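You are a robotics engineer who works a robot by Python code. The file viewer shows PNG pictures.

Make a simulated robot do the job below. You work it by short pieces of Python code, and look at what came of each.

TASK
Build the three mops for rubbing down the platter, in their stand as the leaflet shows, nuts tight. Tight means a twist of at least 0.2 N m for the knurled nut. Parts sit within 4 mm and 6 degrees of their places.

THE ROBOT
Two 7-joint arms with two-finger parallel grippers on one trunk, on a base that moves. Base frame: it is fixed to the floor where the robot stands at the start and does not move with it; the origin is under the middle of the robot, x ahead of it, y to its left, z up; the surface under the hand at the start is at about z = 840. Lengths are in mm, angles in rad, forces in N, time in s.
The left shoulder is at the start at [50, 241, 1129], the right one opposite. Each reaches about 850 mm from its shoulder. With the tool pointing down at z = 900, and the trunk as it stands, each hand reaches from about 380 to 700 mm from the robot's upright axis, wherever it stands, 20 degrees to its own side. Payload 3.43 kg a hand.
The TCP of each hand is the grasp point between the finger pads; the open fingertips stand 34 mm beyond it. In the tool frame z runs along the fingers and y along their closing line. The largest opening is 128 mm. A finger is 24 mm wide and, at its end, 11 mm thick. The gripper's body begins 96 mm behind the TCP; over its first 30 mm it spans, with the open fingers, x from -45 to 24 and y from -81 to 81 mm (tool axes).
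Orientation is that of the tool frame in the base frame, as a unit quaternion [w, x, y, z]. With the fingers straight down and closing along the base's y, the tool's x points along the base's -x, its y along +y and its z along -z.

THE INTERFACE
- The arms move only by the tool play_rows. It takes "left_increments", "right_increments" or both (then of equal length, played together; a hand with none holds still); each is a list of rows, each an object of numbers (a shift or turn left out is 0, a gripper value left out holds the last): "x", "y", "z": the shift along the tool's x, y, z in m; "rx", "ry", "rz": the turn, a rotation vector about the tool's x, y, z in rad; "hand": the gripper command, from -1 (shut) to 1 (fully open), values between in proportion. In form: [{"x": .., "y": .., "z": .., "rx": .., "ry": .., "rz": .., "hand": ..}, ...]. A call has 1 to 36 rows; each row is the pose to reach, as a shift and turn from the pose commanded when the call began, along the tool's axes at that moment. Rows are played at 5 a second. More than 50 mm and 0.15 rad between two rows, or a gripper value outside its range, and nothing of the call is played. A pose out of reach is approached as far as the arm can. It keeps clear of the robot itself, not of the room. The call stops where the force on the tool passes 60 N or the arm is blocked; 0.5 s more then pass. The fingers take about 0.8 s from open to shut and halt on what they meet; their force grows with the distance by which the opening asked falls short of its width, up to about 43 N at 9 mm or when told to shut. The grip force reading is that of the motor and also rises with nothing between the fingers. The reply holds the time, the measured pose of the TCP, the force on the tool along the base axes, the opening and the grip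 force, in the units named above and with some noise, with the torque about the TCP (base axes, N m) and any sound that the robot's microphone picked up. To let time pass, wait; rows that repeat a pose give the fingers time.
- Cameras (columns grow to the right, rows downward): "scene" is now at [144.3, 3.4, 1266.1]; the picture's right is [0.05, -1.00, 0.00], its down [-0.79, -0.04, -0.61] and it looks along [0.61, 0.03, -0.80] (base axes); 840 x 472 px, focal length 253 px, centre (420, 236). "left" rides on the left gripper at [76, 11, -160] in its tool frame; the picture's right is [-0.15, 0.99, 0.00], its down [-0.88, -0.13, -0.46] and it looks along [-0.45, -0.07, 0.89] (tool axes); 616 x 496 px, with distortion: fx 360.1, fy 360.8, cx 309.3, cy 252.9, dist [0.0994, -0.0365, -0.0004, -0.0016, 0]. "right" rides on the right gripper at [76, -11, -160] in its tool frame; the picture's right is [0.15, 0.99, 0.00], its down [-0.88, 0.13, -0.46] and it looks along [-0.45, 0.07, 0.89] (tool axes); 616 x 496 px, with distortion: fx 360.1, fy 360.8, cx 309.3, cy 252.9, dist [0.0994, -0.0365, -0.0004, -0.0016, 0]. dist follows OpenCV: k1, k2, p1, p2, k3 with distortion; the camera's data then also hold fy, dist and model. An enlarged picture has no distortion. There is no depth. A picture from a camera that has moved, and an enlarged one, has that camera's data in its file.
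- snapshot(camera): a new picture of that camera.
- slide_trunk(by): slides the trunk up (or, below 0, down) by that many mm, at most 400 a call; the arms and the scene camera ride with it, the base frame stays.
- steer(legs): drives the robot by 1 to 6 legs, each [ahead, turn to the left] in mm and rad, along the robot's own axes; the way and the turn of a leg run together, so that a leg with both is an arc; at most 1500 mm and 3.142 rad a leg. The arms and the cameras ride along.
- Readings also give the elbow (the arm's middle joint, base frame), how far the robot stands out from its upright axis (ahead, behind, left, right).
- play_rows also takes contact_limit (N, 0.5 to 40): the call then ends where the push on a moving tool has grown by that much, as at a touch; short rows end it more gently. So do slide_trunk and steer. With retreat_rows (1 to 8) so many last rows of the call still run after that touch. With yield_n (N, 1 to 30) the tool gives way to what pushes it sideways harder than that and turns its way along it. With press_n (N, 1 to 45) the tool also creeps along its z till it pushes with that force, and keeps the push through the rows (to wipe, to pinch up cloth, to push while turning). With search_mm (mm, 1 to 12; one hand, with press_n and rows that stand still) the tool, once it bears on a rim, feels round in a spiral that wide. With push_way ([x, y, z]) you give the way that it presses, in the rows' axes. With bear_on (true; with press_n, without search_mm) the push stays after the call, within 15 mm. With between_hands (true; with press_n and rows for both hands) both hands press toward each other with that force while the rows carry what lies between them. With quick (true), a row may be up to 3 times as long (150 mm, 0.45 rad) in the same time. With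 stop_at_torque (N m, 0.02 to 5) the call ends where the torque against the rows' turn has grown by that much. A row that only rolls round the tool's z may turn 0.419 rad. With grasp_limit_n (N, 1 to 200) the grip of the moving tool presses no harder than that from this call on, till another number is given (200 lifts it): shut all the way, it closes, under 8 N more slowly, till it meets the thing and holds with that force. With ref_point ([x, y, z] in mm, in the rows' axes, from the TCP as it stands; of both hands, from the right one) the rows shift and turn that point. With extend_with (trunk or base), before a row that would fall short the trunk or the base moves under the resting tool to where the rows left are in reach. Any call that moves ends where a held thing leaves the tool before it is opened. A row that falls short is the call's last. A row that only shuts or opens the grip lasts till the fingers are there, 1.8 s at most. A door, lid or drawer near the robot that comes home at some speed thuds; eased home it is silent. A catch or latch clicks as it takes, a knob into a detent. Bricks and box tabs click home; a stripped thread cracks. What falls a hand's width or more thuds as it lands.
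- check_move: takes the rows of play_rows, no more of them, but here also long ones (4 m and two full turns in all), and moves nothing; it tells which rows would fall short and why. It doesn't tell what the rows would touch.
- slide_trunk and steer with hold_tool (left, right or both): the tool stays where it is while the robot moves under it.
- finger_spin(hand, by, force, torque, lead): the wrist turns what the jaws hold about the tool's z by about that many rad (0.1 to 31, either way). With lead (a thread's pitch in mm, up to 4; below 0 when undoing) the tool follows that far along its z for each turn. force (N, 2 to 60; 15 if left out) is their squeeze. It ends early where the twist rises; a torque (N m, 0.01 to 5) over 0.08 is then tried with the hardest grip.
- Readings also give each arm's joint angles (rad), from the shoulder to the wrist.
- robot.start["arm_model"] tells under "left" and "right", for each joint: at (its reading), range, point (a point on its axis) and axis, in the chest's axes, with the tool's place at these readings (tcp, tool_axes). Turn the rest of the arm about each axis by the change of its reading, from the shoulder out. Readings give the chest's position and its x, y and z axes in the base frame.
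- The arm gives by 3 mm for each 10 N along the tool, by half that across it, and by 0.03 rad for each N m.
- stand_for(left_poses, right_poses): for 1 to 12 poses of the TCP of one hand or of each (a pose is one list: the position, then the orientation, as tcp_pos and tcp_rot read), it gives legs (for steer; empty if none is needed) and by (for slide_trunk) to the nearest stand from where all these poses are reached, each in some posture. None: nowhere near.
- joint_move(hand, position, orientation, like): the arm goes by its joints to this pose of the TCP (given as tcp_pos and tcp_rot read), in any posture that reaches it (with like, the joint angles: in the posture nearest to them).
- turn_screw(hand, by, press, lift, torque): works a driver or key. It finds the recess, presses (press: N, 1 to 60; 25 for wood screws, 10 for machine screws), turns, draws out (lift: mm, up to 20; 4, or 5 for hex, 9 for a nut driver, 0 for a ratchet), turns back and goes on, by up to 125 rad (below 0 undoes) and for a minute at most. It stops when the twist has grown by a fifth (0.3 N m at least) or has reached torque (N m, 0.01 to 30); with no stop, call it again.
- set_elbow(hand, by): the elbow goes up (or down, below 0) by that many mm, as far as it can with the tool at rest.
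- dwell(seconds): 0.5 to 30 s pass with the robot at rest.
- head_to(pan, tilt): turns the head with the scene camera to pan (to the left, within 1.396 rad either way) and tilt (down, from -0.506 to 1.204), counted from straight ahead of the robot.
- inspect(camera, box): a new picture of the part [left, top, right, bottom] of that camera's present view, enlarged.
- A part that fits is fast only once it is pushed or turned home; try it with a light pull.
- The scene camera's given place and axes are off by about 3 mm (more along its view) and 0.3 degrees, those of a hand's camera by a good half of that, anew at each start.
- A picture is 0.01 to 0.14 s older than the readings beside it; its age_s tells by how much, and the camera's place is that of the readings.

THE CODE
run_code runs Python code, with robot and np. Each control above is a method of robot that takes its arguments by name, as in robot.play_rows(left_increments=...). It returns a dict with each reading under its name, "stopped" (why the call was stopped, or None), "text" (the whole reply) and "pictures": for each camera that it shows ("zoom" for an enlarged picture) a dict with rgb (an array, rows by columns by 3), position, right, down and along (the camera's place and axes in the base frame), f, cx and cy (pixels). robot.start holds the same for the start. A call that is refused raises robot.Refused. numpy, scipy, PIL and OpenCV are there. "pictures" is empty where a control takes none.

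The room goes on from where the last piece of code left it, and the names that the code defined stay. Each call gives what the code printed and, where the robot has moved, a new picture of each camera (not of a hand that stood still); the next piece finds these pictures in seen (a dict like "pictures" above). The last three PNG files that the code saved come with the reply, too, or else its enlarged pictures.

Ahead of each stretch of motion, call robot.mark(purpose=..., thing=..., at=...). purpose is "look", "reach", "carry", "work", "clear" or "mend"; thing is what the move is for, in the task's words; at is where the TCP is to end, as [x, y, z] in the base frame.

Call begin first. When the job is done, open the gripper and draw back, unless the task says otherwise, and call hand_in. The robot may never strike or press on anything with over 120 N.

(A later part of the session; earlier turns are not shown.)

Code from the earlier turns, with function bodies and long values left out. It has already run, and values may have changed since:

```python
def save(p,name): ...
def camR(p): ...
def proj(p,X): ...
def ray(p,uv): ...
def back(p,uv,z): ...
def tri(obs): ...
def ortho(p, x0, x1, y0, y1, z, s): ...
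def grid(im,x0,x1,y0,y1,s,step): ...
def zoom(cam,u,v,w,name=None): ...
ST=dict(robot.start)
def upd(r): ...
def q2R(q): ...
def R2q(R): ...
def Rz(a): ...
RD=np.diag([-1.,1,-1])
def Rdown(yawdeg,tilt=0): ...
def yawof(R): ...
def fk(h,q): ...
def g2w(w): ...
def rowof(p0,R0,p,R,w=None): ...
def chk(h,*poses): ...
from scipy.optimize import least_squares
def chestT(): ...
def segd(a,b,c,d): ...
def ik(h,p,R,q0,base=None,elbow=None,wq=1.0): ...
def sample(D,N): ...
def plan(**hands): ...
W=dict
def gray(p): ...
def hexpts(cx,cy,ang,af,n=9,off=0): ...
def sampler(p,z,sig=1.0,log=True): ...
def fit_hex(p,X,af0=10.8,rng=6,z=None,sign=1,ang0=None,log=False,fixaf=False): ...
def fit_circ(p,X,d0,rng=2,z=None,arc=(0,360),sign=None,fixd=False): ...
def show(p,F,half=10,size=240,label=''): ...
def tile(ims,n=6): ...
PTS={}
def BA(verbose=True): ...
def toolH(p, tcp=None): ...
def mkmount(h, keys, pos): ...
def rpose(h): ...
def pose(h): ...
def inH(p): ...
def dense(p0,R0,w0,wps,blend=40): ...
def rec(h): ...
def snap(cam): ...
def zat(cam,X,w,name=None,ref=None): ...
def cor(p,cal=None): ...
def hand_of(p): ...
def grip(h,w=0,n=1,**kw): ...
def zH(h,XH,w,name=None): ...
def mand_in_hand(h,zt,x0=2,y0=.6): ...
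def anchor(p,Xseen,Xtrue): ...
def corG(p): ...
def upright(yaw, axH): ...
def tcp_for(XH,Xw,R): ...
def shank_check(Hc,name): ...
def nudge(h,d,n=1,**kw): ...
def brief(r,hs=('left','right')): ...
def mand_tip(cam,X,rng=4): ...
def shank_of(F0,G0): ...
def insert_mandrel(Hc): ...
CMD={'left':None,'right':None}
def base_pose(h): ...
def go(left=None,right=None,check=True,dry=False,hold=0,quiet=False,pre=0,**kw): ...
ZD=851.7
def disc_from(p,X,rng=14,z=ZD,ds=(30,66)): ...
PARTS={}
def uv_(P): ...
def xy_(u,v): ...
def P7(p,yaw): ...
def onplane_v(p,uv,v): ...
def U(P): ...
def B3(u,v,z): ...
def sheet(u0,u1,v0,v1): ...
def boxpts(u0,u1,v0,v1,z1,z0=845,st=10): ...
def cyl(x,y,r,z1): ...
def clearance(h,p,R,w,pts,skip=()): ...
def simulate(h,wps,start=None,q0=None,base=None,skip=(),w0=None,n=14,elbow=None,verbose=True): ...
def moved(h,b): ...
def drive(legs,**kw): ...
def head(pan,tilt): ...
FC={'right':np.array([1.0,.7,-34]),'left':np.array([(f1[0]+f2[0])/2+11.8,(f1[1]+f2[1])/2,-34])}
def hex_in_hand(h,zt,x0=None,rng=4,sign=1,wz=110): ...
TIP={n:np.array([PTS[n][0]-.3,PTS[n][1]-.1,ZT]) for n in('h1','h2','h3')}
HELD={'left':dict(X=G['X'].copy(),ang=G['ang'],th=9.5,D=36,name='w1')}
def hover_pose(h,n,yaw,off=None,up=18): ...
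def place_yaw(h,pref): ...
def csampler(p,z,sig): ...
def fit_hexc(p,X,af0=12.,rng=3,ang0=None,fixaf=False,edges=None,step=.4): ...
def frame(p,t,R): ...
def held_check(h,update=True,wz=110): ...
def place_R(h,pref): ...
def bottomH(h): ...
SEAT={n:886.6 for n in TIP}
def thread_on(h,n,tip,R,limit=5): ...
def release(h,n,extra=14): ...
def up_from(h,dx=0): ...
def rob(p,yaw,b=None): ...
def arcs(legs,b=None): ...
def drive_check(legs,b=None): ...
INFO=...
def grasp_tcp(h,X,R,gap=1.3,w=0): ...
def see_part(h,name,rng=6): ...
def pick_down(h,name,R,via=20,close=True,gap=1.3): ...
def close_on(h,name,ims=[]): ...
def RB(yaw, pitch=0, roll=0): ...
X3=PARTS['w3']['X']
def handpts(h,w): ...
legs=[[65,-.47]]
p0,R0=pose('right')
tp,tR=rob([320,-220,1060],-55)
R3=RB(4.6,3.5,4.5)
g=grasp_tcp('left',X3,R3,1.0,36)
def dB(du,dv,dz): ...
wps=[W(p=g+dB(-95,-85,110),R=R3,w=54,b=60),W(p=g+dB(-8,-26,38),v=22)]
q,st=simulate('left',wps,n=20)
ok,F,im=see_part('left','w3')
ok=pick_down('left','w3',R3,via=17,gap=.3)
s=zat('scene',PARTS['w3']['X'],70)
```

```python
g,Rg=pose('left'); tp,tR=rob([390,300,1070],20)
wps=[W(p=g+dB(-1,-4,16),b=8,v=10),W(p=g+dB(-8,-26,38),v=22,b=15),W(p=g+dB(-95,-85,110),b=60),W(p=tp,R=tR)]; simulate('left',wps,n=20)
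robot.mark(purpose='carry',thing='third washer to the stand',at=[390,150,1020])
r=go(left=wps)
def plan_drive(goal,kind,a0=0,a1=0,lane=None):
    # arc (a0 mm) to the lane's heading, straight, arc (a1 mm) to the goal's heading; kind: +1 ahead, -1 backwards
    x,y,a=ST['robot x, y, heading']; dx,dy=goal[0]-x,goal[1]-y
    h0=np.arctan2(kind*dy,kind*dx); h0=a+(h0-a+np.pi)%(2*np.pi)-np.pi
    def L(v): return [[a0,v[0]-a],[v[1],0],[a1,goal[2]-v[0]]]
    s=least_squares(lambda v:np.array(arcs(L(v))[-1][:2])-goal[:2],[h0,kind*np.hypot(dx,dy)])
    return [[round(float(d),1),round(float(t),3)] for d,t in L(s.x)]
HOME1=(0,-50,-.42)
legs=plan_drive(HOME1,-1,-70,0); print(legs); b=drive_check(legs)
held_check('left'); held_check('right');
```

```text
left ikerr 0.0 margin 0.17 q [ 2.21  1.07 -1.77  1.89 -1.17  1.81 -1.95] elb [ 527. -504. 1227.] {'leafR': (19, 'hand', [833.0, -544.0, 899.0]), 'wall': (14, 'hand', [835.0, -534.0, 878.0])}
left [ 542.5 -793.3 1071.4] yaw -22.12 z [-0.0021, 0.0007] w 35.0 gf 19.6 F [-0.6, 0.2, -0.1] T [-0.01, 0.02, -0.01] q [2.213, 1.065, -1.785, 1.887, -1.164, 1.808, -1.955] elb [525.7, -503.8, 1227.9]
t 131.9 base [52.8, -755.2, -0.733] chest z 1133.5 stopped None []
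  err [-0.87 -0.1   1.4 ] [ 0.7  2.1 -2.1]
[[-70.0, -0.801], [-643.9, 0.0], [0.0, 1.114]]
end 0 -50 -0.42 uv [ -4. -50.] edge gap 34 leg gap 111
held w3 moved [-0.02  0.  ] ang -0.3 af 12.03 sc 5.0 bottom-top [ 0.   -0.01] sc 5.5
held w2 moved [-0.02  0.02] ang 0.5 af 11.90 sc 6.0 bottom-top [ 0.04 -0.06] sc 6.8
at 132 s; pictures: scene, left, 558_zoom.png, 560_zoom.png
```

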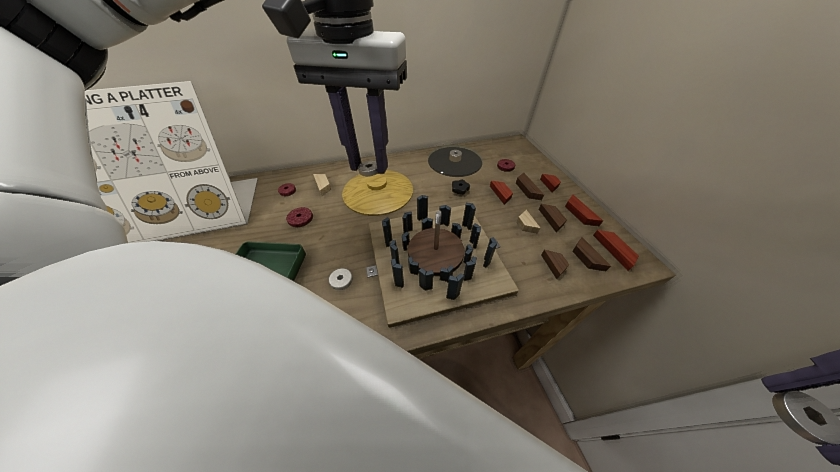

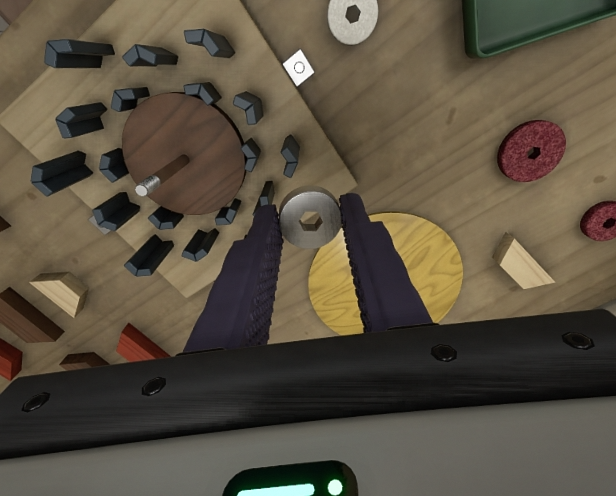

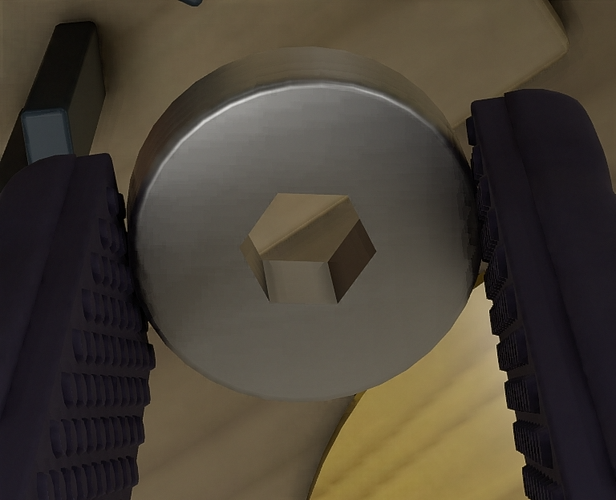

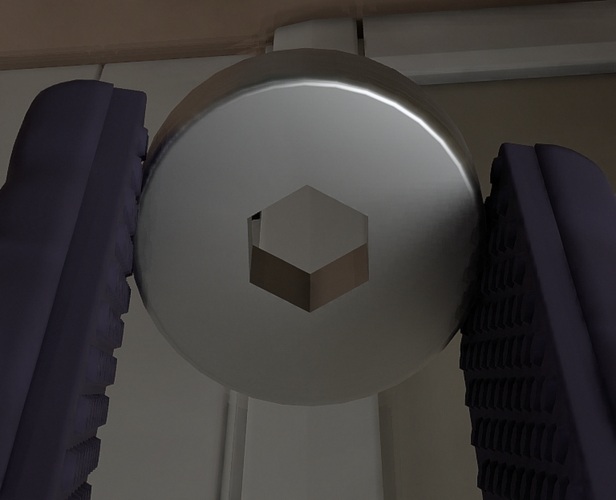

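```python
def drive_to(goal,kind,a0=0,a1=0,mingap=22):
    legs=plan_drive(goal,kind,a0,a1); print(legs); drive_check(legs)
    r=upd(robot.steer(legs=legs[:1])); CMD['left']=CMD['right']=None
    if r['stopped']: brief(r); return r
    x,y,a=ST['robot x, y, heading']
    def L(v): return [[v[0],v[1]],[a1,goal[2]-a-v[1]]]
    s=least_squares(lambda v:np.array(arcs(L(v))[-1][:2])-goal[:2],[legs[1][0],0])
    legs=[[round(float(d),1),round(float(t),3)] for d,t in L(s.x)]; print(legs); drive_check(legs)
    return drive(legs)
r=drive_to(HOME1,-1,-70,0)
R=place_R('left',-5); print(yawof(R),R[:,2])
def hover_pose(h,n,R,off=None,up=18):
    P=HELD[h]; o=np.array([P['D']/2+10,0,0]) if off is None else np.array(off,float)
    return tcp_for(bottomH(h),TIP[n]+Rz(np.radians(yawof(R)))@o+[0,0,up],R)
hp=hover_pose('left','h1',R)
q,st=simulate('left',[W(p=hp,R=R)]); simulate('left',[W(p=tcp_for(bottomH('left'),TIP['h1'],R)),W(p=tcp_for(bottomH('left'),TIP['h1']-[0,0,76],R))],start=st,q0=q,n=6,skip=('h1','stand'))
print(chk('left',(hp,R),(tcp_for(bottomH('left'),TIP['h1'],R),R),(tcp_for(bottomH('left'),TIP['h1']-[0,0,76],R),R)))
```

```text
[[-70.0, -0.801], [-643.9, 0.0], [0.0, 1.114]]
end 0 -50 -0.42 uv [ -4. -50.] edge gap 34 leg gap 111
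[[-641.2, 0.001], [0.0, 1.116]]
end 0 -50 -0.42 uv [ -4. -50.] edge gap 34 leg gap 112
left [ 479.5   62.1 1071.9] yaw -4.25 z [-0.0027, 0.0011] w 35.0 gf 18.9 F [-0.2, 0.4, -0.3] T [0.02, 0.01, -0.01] q [2.211, 1.061, -1.784, 1.885, -1.164, 1.808, -1.953] elb [375.1, 331.1, 1228.2]
right [ 198.9 -378.8 1056.6] yaw -79.72 z [-0.0025, 0.0005] w 34.2 gf 19.5 F [0.1, -0.5, -0.8] T [0.0, -0.02, -0.03] q [2.115, 0.993, -1.58, 2.194, -1.059, 1.756, -0.923] elb [-10.7, -580.0, 1228.8]
t 140.8 base [-4.4, -45.5, -0.431] chest z 1133.6 stopped None []
stands out [443.0, 280.0, 568.0, 549.0]
-12.715197488558637 [ 0.08  0.06 -0.99]
left ikerr 0.0 margin 0.14 q [ 2.25  1.43 -1.8   2.32 -1.29  1.87 -2.04] elb [ 315.  405. 1170.] {'h1': (23, 'hand', [415.0, 143.0, 1018.0])}
left ikerr 6.0 margin 0.03 q [ 2.09  1.55 -1.98  2.48 -1.55  1.68 -2.02] elb [ 293.  421. 1139.] {'h2': (55, 'hand', [387.0, 149.0, 924.0])}
every row is in reach
at 141 s; pictures: scene, right, left
```

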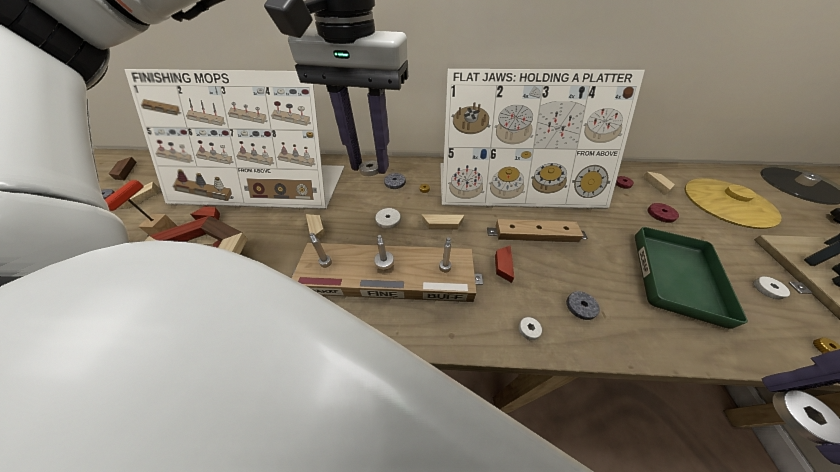

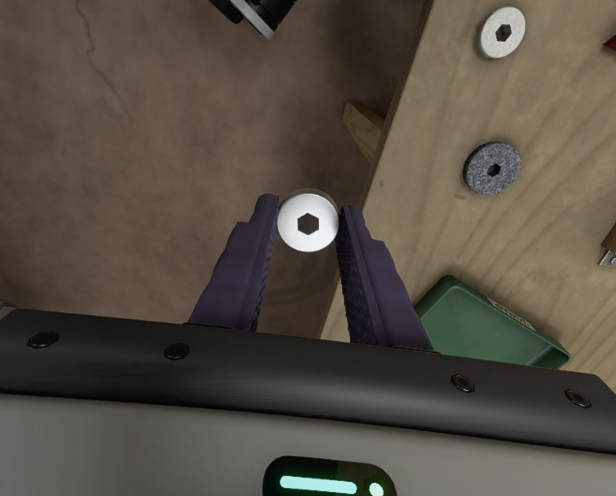

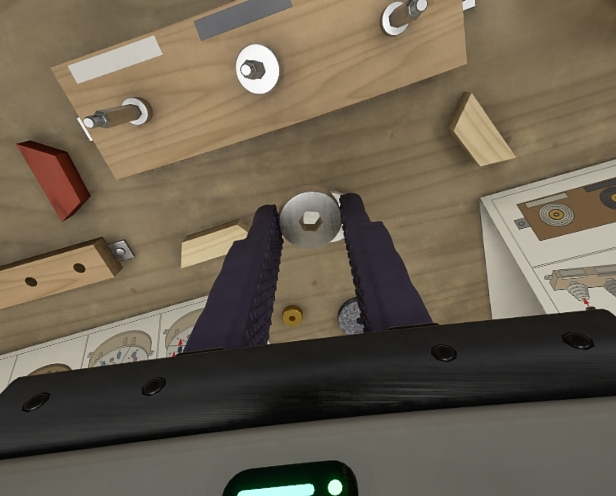

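```python
R=place_R('left',45); print(yawof(R),R[:,2])
hp=hover_pose('left','h1',R)
q,st=simulate('left',[W(p=hp,R=R)]); simulate('left',[W(p=tcp_for(bottomH('left'),TIP['h1'],R)),W(p=tcp_for(bottomH('left'),TIP['h1']-[0,0,76],R))],start=st,q0=q,n=6,skip=('h1','stand'))
t=chk('left',(hp,R),(tcp_for(bottomH('left'),TIP['h1'],R),R),(tcp_for(bottomH('left'),TIP['h1']-[0,0,76],R),R)); print(t)
def see_tip(h,n):
    F,im=mand_tip(h,TIP[n],5); print('tip',n,F['X'],'d',(F['X']-TIP[n])[:2],'sc %.1f'%F['sc']); return F,im
if 'short' not in t:
    robot.mark(purpose='carry',thing='third washer onto the COARSE mandrel',at=[390,148,925])
    r=go(left=[W(p=hp,R=R)],hold=1)
    F,Bm,ims=held_check('left'); Ft,im=see_tip('left','h1'); save(tile(ims+[im]),'a.png')
```

```text
47.28480251144135 [-0.02  0.1  -0.99]
left ikerr 0.0 margin 0.06 q [ 2.3   1.46 -1.87  2.26 -1.25  1.95 -1.07] elb [ 308.  411. 1164.] {'h1': (23, 'hand', [411.0, 168.0, 1018.0])}
left ikerr 0.0 margin 0.06 q [ 2.11  1.48 -2.03  2.41 -1.48  1.69 -0.97] elb [ 309.  411. 1150.] {}
every row is in reach
left [ 410.1  167.5 1017.9] yaw 47.18 z [-0.0207, 0.1035] w 35.0 gf 18.8 F [0.4, 0.1, -0.2] T [0.01, -0.02, -0.03] q [2.246, 1.454, -1.813, 2.25, -1.246, 1.955, -1.068] elb [307.8, 410.2, 1163.9]
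t 143.2 base [-4.4, -45.5, -0.429] chest z 1133.6 stopped None []
  err [-0.87 -0.04 -0.07] [ 3.3  5.5 -1.8]
held w3 moved [-0.02 -0.01] ang 0.1 af 12.01 sc 5.8 bottom-top [-0.   -0.01] sc 2.7
tip h1 [388.66 153.44 961.6 ] d [-2.68  1.53] sc 8.0
at 143 s; pictures: scene, left, a.png
```

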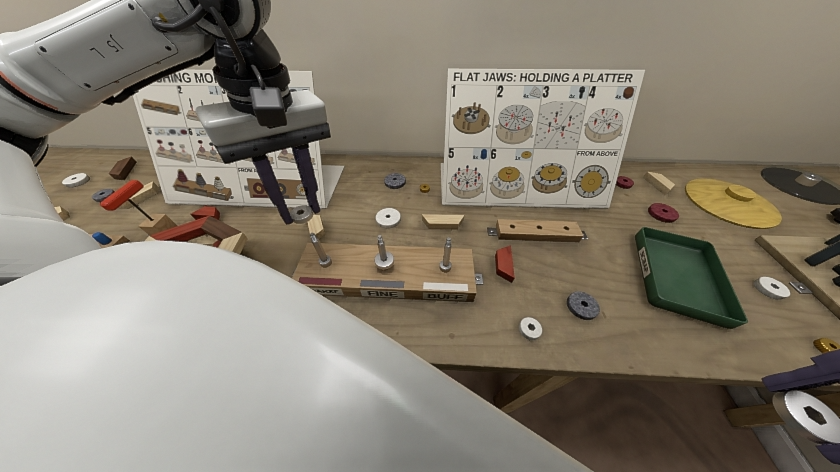

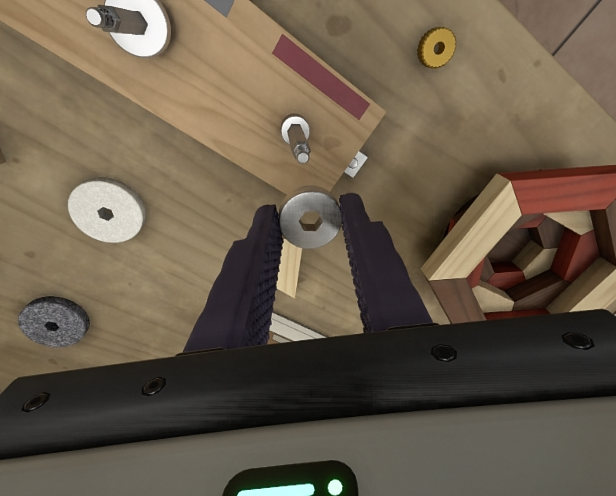

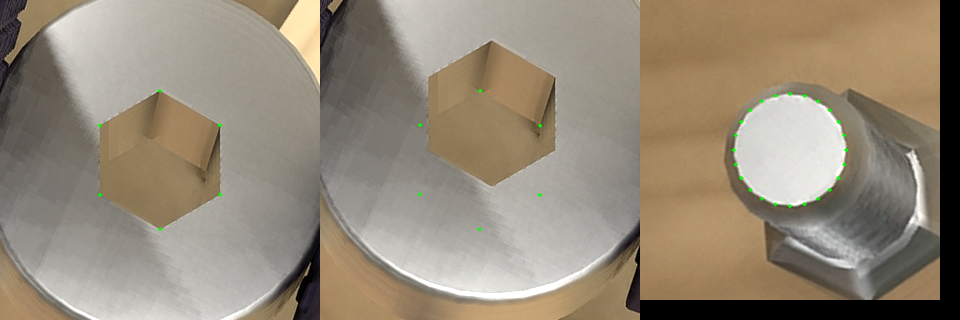

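```python
gap=thread_on('left','h1',Ft['X'],R)
s=zat('scene',TIP['h1']-[0,0,50],120); a=zH('left',HELD['left']['X'],160); save(tile([s['rgb'],a['rgb']]),'a.png')
```

```text
left [390.9 148.5 927. ] yaw 47.16 z [-0.0086, 0.0942] w 35.0 gf 19.0 F [-1.4, -0.3, 0.6] T [0.04, 0.03, -0.01] q [2.023, 1.491, -1.913, 2.417, -1.478, 1.712, -0.976] elb [305.9, 413.9, 1146.7]
t 148.4 base [-4.4, -45.5, -0.429] chest z 1133.6 stopped stopped in row 17 (left hand): the force on the tool changed by as much as was asked; the commanded pose now lies on the row's line, as far along as the tool got ["stopped in row 17 (left hand): the force on the tool changed by as much as was asked; the commanded pose now lies on the row's line, as far along as the tool got"]
before [ 1.   -0.11  2.6 ] bottom z 888.6 above seat 2.0 xy off [ 1.86 -0.25]
at 148 s; pictures: scene, left, a.png
```

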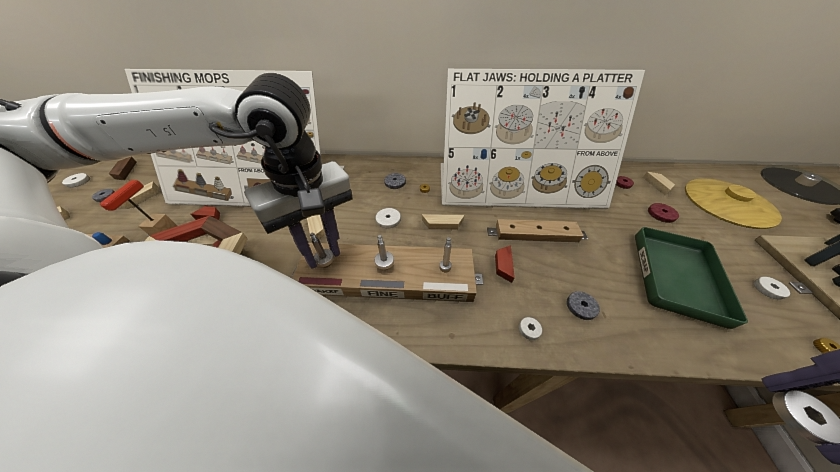

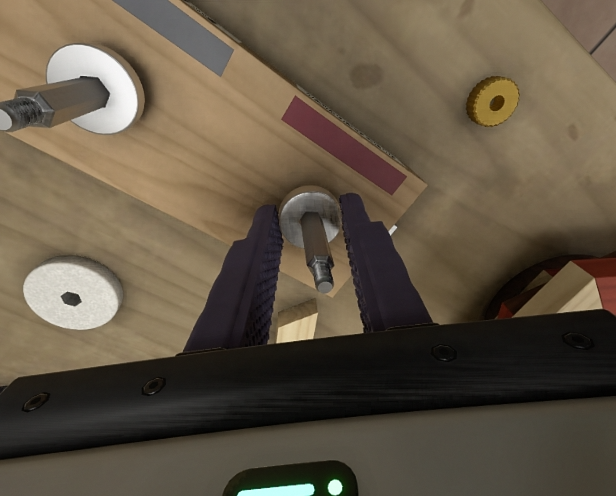

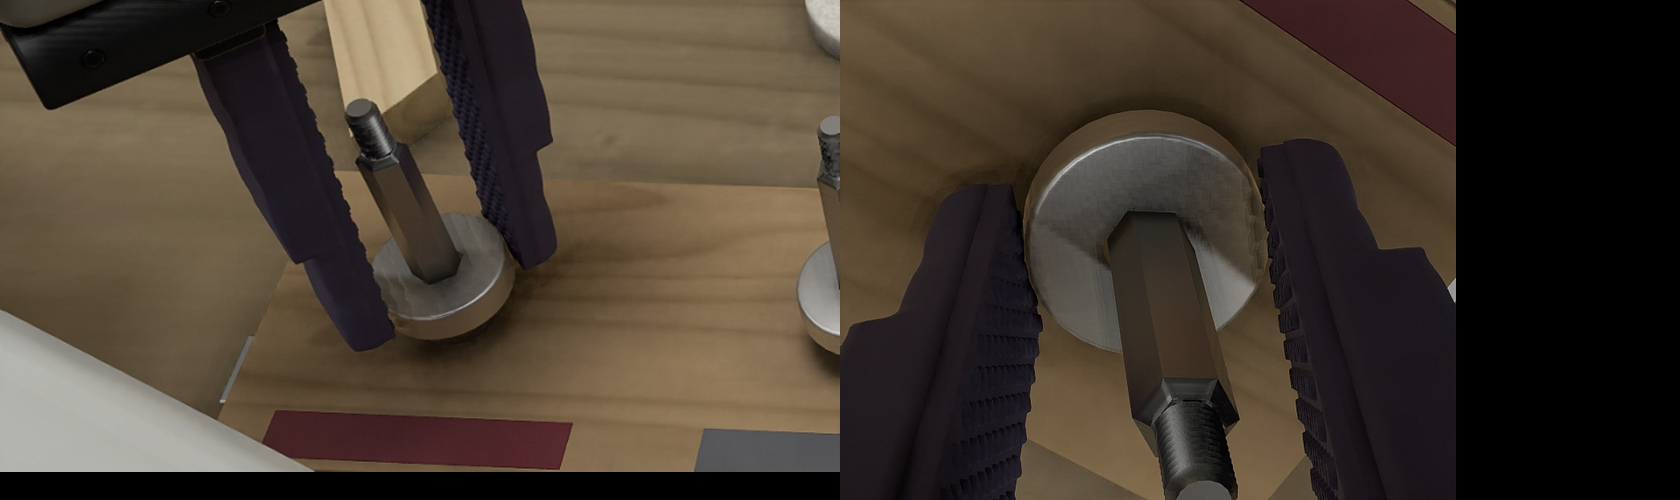

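```python
robot.mark(purpose='clear',thing='third washer',at=[390,148,1018])
release('left','h1',extra=16)
for n in('Ga','Wa','Gb','Wb','Gd'): PARTS[n]=dict(X=np.array([*PTS[n][:2],ZD]),ang=PARTS[n]['ang'])
RGa=Rdown(0); gGa=grasp_tcp('left',PARTS['Ga']['X'],RGa)
t,Rc=pose('left')
wl=[W(p=t+[1,-6,95],R=Rdown(40),v=32,b=18),W(p=gGa+[-110,5,140],R=RGa,w=84,b=60),W(p=gGa+[-3,0,52],v=28)]
Rr=place_R('right',-55); hp=hover_pose('right','h3',Rr); print(yawof(Rr))
wr=[W(p=hp+[-30,-60,25],R=Rr,b=50),W(p=hp,v=25)]
simulate('left',wl,n=20); q,st=simulate('right',wr); simulate('right',[W(p=tcp_for(bottomH('right'),TIP['h3'],Rr)),W(p=tcp_for(bottomH('right'),TIP['h3']-[0,0,76],Rr))],start=st,q0=q,n=6,skip=('h3','stand'))
robot.mark(purpose='carry',thing='second washer onto the BUFF mandrel',at=[409,-78,923])
r=go(left=wl,right=wr,hold=1)
F,Bm,ims=held_check('right'); Ft,im=see_tip('right','h3'); save(tile(ims+[im]),'a.png')
```

```text
-65.1343368299269
left ikerr 0.0 margin 0.09 q [ 1.74  0.74 -1.83  0.93 -1.38  1.54 -2.55] elb [ 441.  230. 1170.] {'stand': (16, 'hand', [391.0, 148.0, 927.0]), 'h1': (16, 'hand', [392.0, 144.0, 1000.0]), 'h2': (58, 'hand', [397.0, 141.0, 1018.0]), 'leafR': (45, 'hand', [702.0, 80.0, 927.0])}
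right ikerr 0.0 margin 0.22 q [ 1.94 -0.18 -1.64  1.21 -1.19  1.59 -1.05] elb [ 234. -336. 1241.] {'h3': (22, 'hand', [421.0, -103.0, 1016.0])}
right ikerr 0.0 margin 0.17 q [ 1.81 -0.23 -1.75  1.29 -1.28  1.42 -0.95] elb [ 247. -326. 1199.] {}
left [703.1  81.2 927.7] yaw 0.49 z [-0.003, 0.0044] w 84.0 gf 0.0 F [0.7, 0.5, 0.1] T [-0.01, 0.02, -0.02] q [1.737, 0.731, -1.819, 0.906, -1.393, 1.546, -2.553] elb [439.2, 224.4, 1169.8]
right [ 421.1 -105.  1015.2] yaw -65.23 z [-0.001, -0.0057] w 34.2 gf 19.1 F [0.2, 0.6, -0.3] T [0.0, -0.02, 0.0] q [1.925, -0.182, -1.616, 1.201, -1.208, 1.602, -1.047] elb [233.6, -336.1, 1235.2]
t 152.9 base [-4.4, -45.5, -0.429] chest z 1134.1 stopped None []
  err [1.4  1.21 0.7 ] [4.4 2.9 8.6]
  err [-0.01 -1.8  -0.5 ] [ 0.7 -0.4 -1.6]
held w2 moved [-0.76  0.02] ang -0.0 af 11.78 sc 10.6 bottom-top [-0.01 -0.07] sc 6.0
tip h3 [408.22 -79.8  961.6 ] d [-1.79 -1.96] sc 9.4
at 153 s; pictures: scene, right, left, a.png
```

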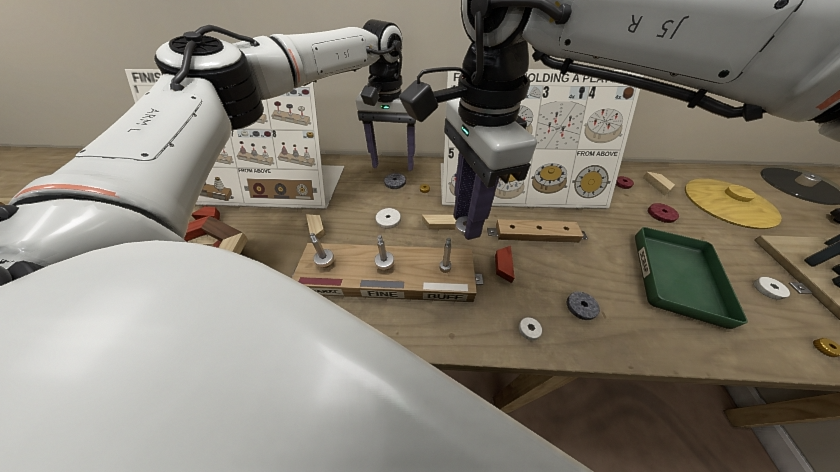

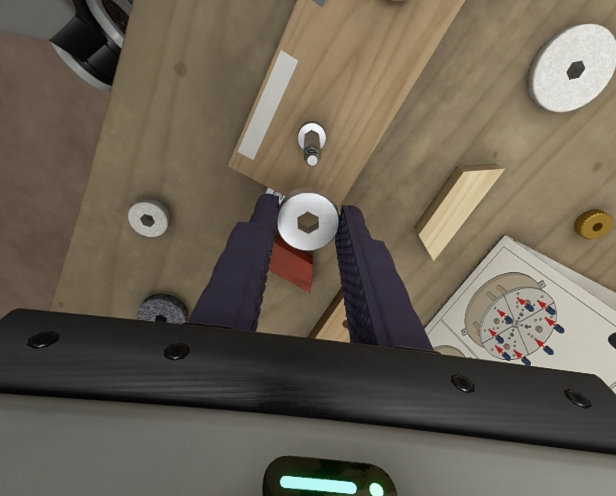

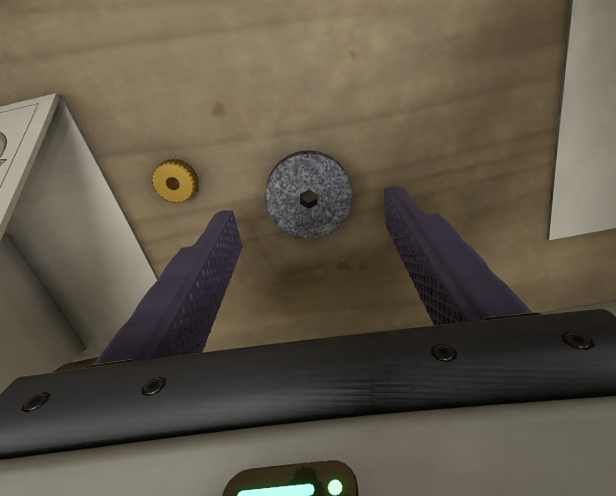

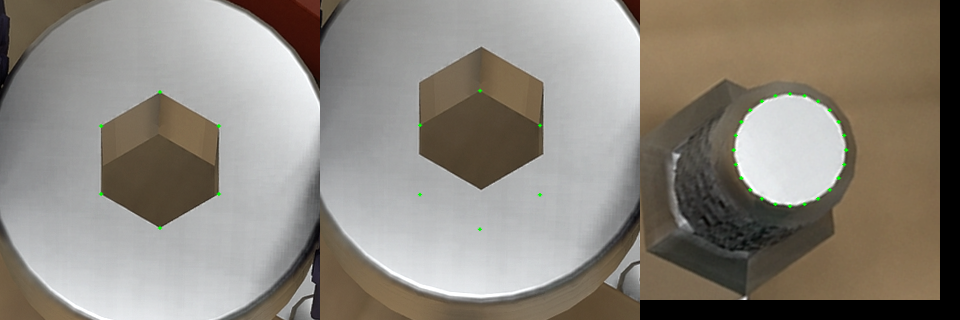

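```python
def camH(h): return inH(snap(h))['position']
def fix_depth(h,af):
    P=HELD[h]; C=camH(h); P['X']=C+(P['X']-C)*12./af; print('in hand now',P['X'])
fix_depth('right',F['af']+.03)
gap=thread_on('right','h3',Ft['X'],Rr)
s=zat('scene',TIP['h3']-[0,0,50],120); a=zH('right',HELD['right']['X'],160); save(tile([s['rgb'],a['rgb']]),'a.png')
```

```text
in hand now [  0.66   0.76 -29.13]
right [407.4 -78.9 926.7] yaw -65.15 z [0.0005, -0.0057] w 34.2 gf 20.1 F [0.4, -0.1, 0.7] T [-0.01, -0.04, 0.0] q [1.813, -0.227, -1.74, 1.295, -1.279, 1.429, -0.944] elb [242.8, -326.5, 1201.5]
t 158.1 base [-4.4, -45.5, -0.429] chest z 1132.5 stopped stopped in row 17 (right hand): the force on the tool changed by as much as was asked; the commanded pose now lies on the row's line, as far along as the tool got ["stopped in row 17 (right hand): the force on the tool changed by as much as was asked; the commanded pose now lies on the row's line, as far along as the tool got"]
before [0.18 0.95 5.27] bottom z 887.6 above seat 1.0 xy off [0.18 0.45]
at 158 s; pictures: scene, right, a.png
```

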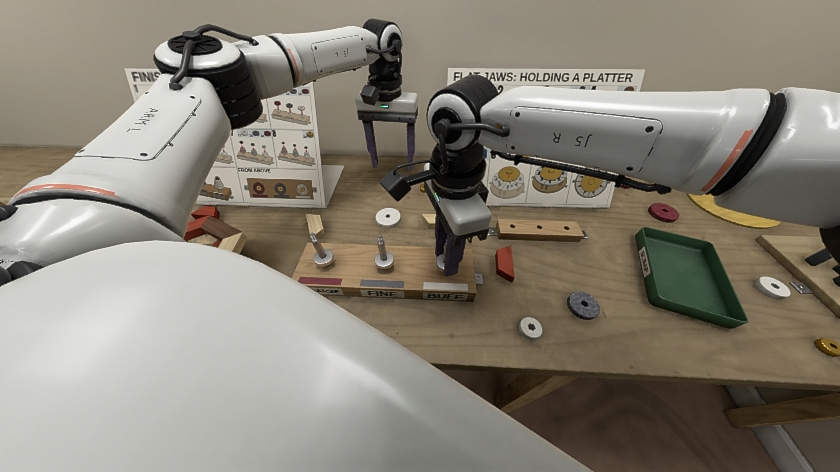

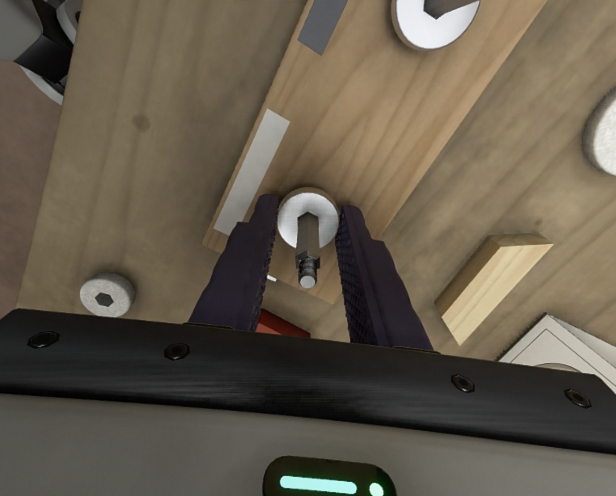

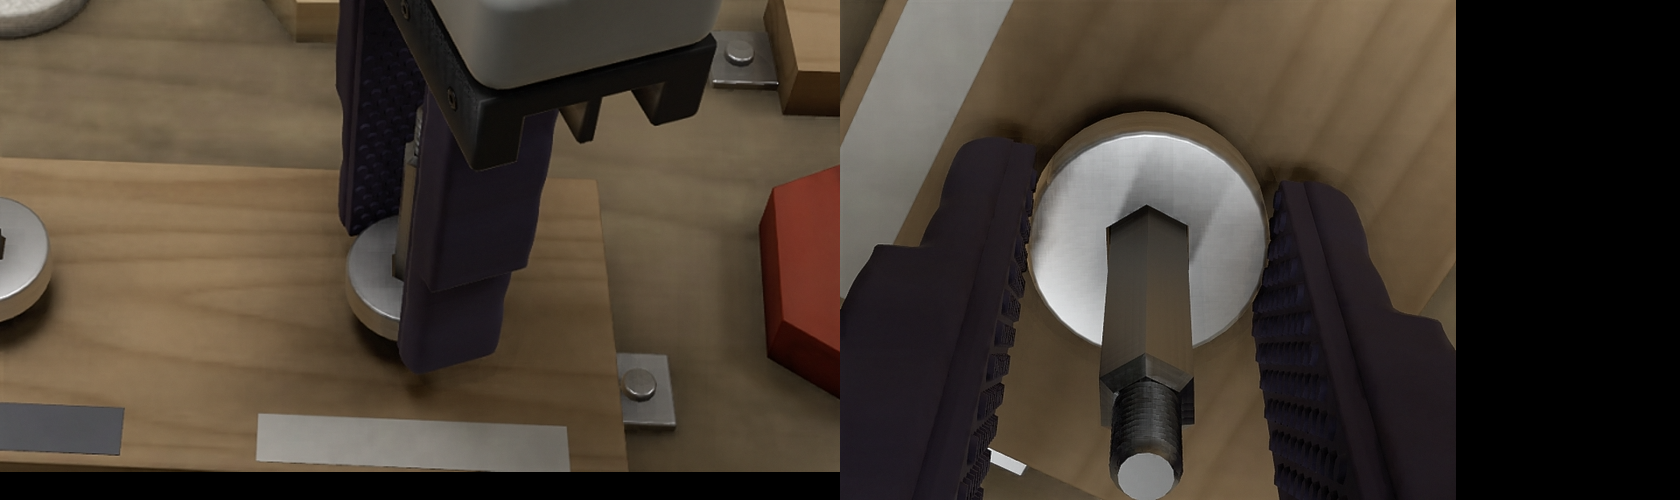

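```python
GRIPN=30
def close_on(h,name,ims=[]):
    D,th=INFO[name]; F=PARTS[name]; t,Rt=pose(h); Rh=Rt@RD; XH=Rh.T@(F['X']-t)
    r=grip(h,0,grasp_limit_n=GRIPN); print('width',ST[h+'_gripper_width'],'gf',ST[h+'_grip_force'],'F',ST[h+'_ft_force'])
    yw=yawof(Rt); a=F['ang']+60*np.round((yw-F['ang'])/60)
    HELD[h]=dict(name=name,D=D,th=th,X=np.array([XH[0],FC[h][1],XH[2]]),R=Rh.T@Rz(np.radians(a)))
    F,Bm,i2=held_check(h); save(tile(ims+i2),'a.png'); return abs(ST[h+'_gripper_width']-D)<3.6
robot.mark(purpose='clear',thing='second washer',at=[200,-380,1060])
release('right','h3')
tp,tR=rob([320,-220,1060],-45)
r=go(right=[up_from('right'),W(p=tp,R=tR,w=84)])
robot.mark(purpose='reach',thing='large grey disc',at=gGa.round().tolist())
ok=pick_down('left','Ga',RGa); print(ok)
s=zat('scene',TIP['h2']-[0,0,50],240); save(s,'b.png')
```

```text
right [ 194.2 -377.2 1061.7] yaw -69.18 z [-0.0011, 0.0052] w 83.5 gf 0.1 F [-1.0, 0.1, 0.2] T [-0.01, 0.04, 0.03] q [2.073, 1.004, -1.513, 2.201, -1.052, 1.785, -1.091] elb [-10.0, -582.2, 1223.0]
t 161.8 base [-4.4, -45.5, -0.429] chest z 1133.5 stopped None []
  err [-0.89  1.47  1.7 ] [5.2 1.1 6.9]
see Ga [706.9   81.42 851.7 ] d [0.16 0.09] ang -10.5 af 12.05 sc 7.0
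left [704.4  81.8 874.2] yaw 0.50 z [-0.0023, 0.0051] w 84.0 gf 0.9 F [0.5, 0.4, 0.0] T [-0.03, -0.01, 0.0] q [1.637, 0.726, -1.82, 0.894, -1.407, 1.449, -2.559] elb [443.4, 227.4, 1144.1]
t 163.3 base [-4.4, -45.5, -0.429] chest z 1133.5 stopped None []
  err [-0.47  1.72 -0.8 ] [5.1 2.3 8.7]
see Ga [705.8   82.04 851.7 ] d [-1.1   0.62] ang -10.6 af 12.01 sc 7.1
in hand [  1.45   0.11 -22.5 ] overlap 11.5
width 58.0 gf 28.3 F [-1.0, 0.2, 0.0]
held Ga moved [-0.18 -0.08] ang 0.8 af 12.02 sc 7.4 bottom-top [-0.27 -0.03] sc 5.1
True
at 165 s; pictures: scene, right, left, a.png, b.png
```

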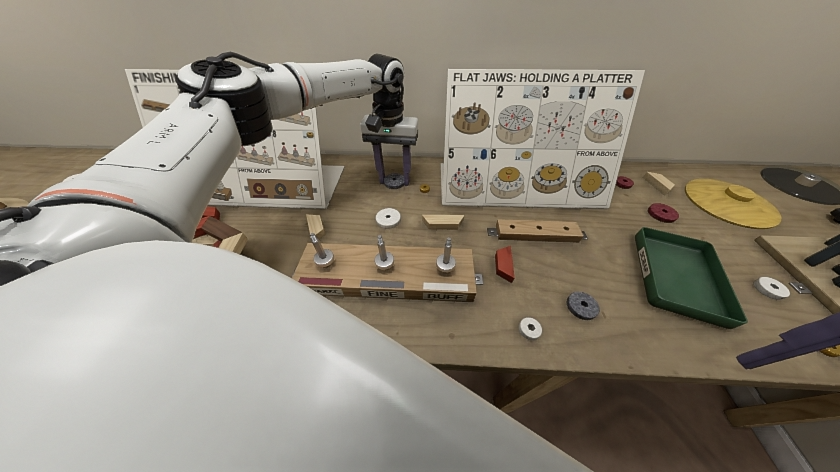

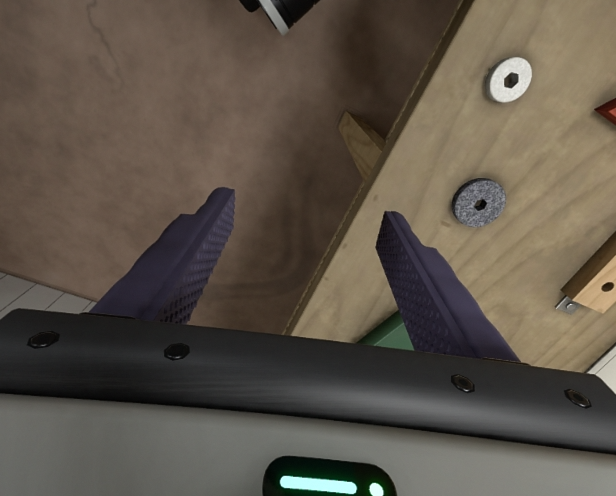

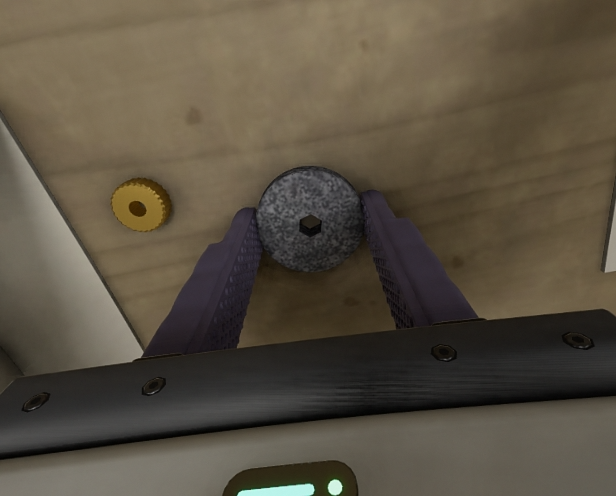

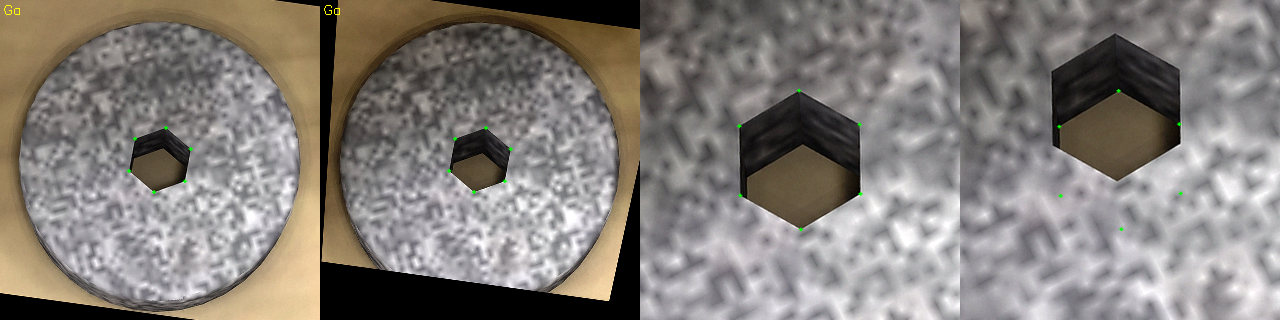

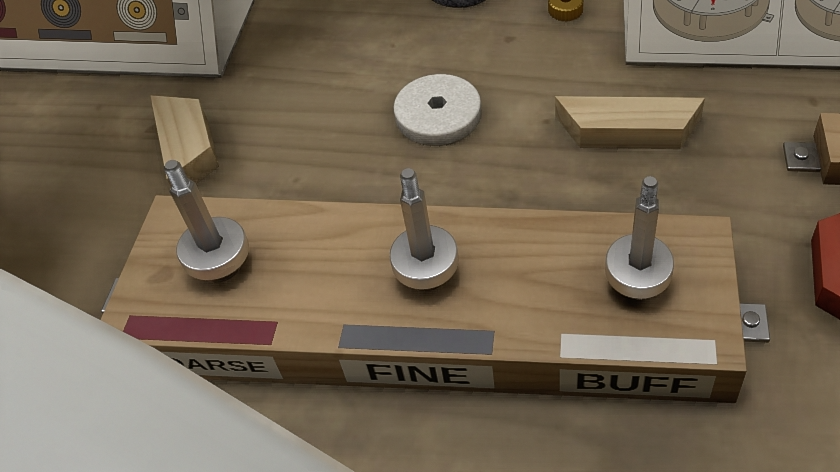

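```python
for k in INFO:
    if k[0]!='w': INFO[k]=(INFO[k][0],12.5)
HELD['left']['th']=12.5
def carry_to(h,n,pref,pre_wps=None,off=None,other=None):
    R=place_R(h,pref); hp=hover_pose(h,n,R,off); t,Rc=pose(h)
    if pre_wps is None:
        d=hp-t; d[2]=0; L=np.linalg.norm(d)
        pre_wps=[W(p=t+[0,0,30],v=20,b=18),W(p=np.append((t+d*max(0,(L-120)/L)*.7)[:2],hp[2]+6),R=R,b=60)]
    wps=pre_wps+[W(p=hp,R=R)]
    q,st=simulate(h,wps,n=16); simulate(h,[W(p=tcp_for(bottomH(h),TIP[n],R)),W(p=tcp_for(bottomH(h),[*TIP[n][:2],SEAT[n]],R))],start=st,q0=q,n=5,skip=(n,'stand'))
    robot.mark(purpose='carry',thing=LABEL[HELD[h]['name']]+' onto the '+MAND[n]+' mandrel',at=tcp_for(bottomH(h),[*TIP[n][:2],SEAT[n]],R).round().tolist())
    r=go(**{h:wps},**(other or {}),hold=1)
    return (r is not None and not r['stopped']),R
def put_on(h,n,R):
    x0=HELD[h]['X'].copy(); F,Bm,ims=held_check(h); Ft,im=see_tip(h,n); ims=ims+[im]; save(tile(ims),'a.png')
    if not(F['sc']>2.5 and abs(F['af']-12)<.3 and Ft['sc']>3.5 and np.linalg.norm(F['X'])<1.5 and np.linalg.norm((Bm['X']-F['X'])[:2])<.9): print('NOT SURE'); return False
    if abs(F['ang'])>1.5: R=place_R(h,yawof(R))
    gap=thread_on(h,n,Ft['X'],R)
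    s=zat('scene',TIP[n]-[0,0,45],130); a=zH(h,HELD[h]['X'],170); save(tile([s['rgb'],a['rgb']]),'b.png')
    return gap<3.5
MAND=dict(h1='COARSE',h2='FINE',h3='BUFF')
LABEL=dict(Wa='largest white disc',Wc='second white disc',Wd='third white disc',Wb='smallest white disc',Ga='largest grey disc',Gb='second grey disc',Gc='third grey disc',Gd='smallest grey disc',Rb='largest red disc',Rc='second red disc',Ra='third red disc',Rd='smallest red disc')
ok,R=carry_to('left','h2',5)
if ok: print(put_on('left','h2',R))
```

```text
left ikerr 0.0 margin 0.28 q [ 2.06  1.1  -1.73  2.1  -1.23  1.7  -1.45] elb [ 380.  336. 1206.] {'leafR': (47, 'hand', [694.0, 80.0, 917.0]), 'h2': (28, 'hand', [439.0, 46.0, 1015.0])}
left ikerr 0.0 margin 0.21 q [ 1.92  1.11 -1.83  2.3  -1.41  1.52 -1.29] elb [ 387.  334. 1182.] {}
left [ 438.8   43.6 1016.9] yaw 15.29 z [-0.0054, 0.0028] w 58.0 gf 27.8 F [0.4, -0.5, 0.3] T [-0.01, 0.0, 0.01] q [2.075, 1.091, -1.737, 2.098, -1.222, 1.703, -1.443] elb [382.7, 332.4, 1208.2]
t 167.7 base [-4.4, -45.5, -0.429] chest z 1132.5 stopped None []
  err [ 0.08 -2.02  2.31] [-1.6  1.9  4.6]
held Ga moved [-0.04  0.02] ang -0.6 af 12.03 sc 6.4 bottom-top [-0.02 -0.05] sc 11.3
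tip h2 [399.82  37.79 961.6 ] d [-1.07  0.88] sc 11.0
left [398.9  36.3 933.5] yaw 14.85 z [-0.0009, 0.0041] w 58.0 gf 28.5 F [0.6, -0.8, 0.9] T [-0.01, 0.0, -0.01] q [1.913, 1.114, -1.819, 2.307, -1.415, 1.522, -1.292] elb [383.2, 337.3, 1180.8]
t 172.6 base [-4.4, -45.5, -0.429] chest z 1135.7 stopped stopped in row 15 (left hand): the force on the tool changed by as much as was asked; the commanded pose now lies on the row's line, as far along as the tool got ["stopped in row 15 (left hand): the force on the tool changed by as much as was asked; the commanded pose now lies on the row's line, as far along as the tool got"]
before [0.08 0.42 1.7 ] bottom z 898.5 above seat 1.9 xy off [-0.06  0.18]
True
at 173 s; pictures: scene, left, a.png, b.png
```

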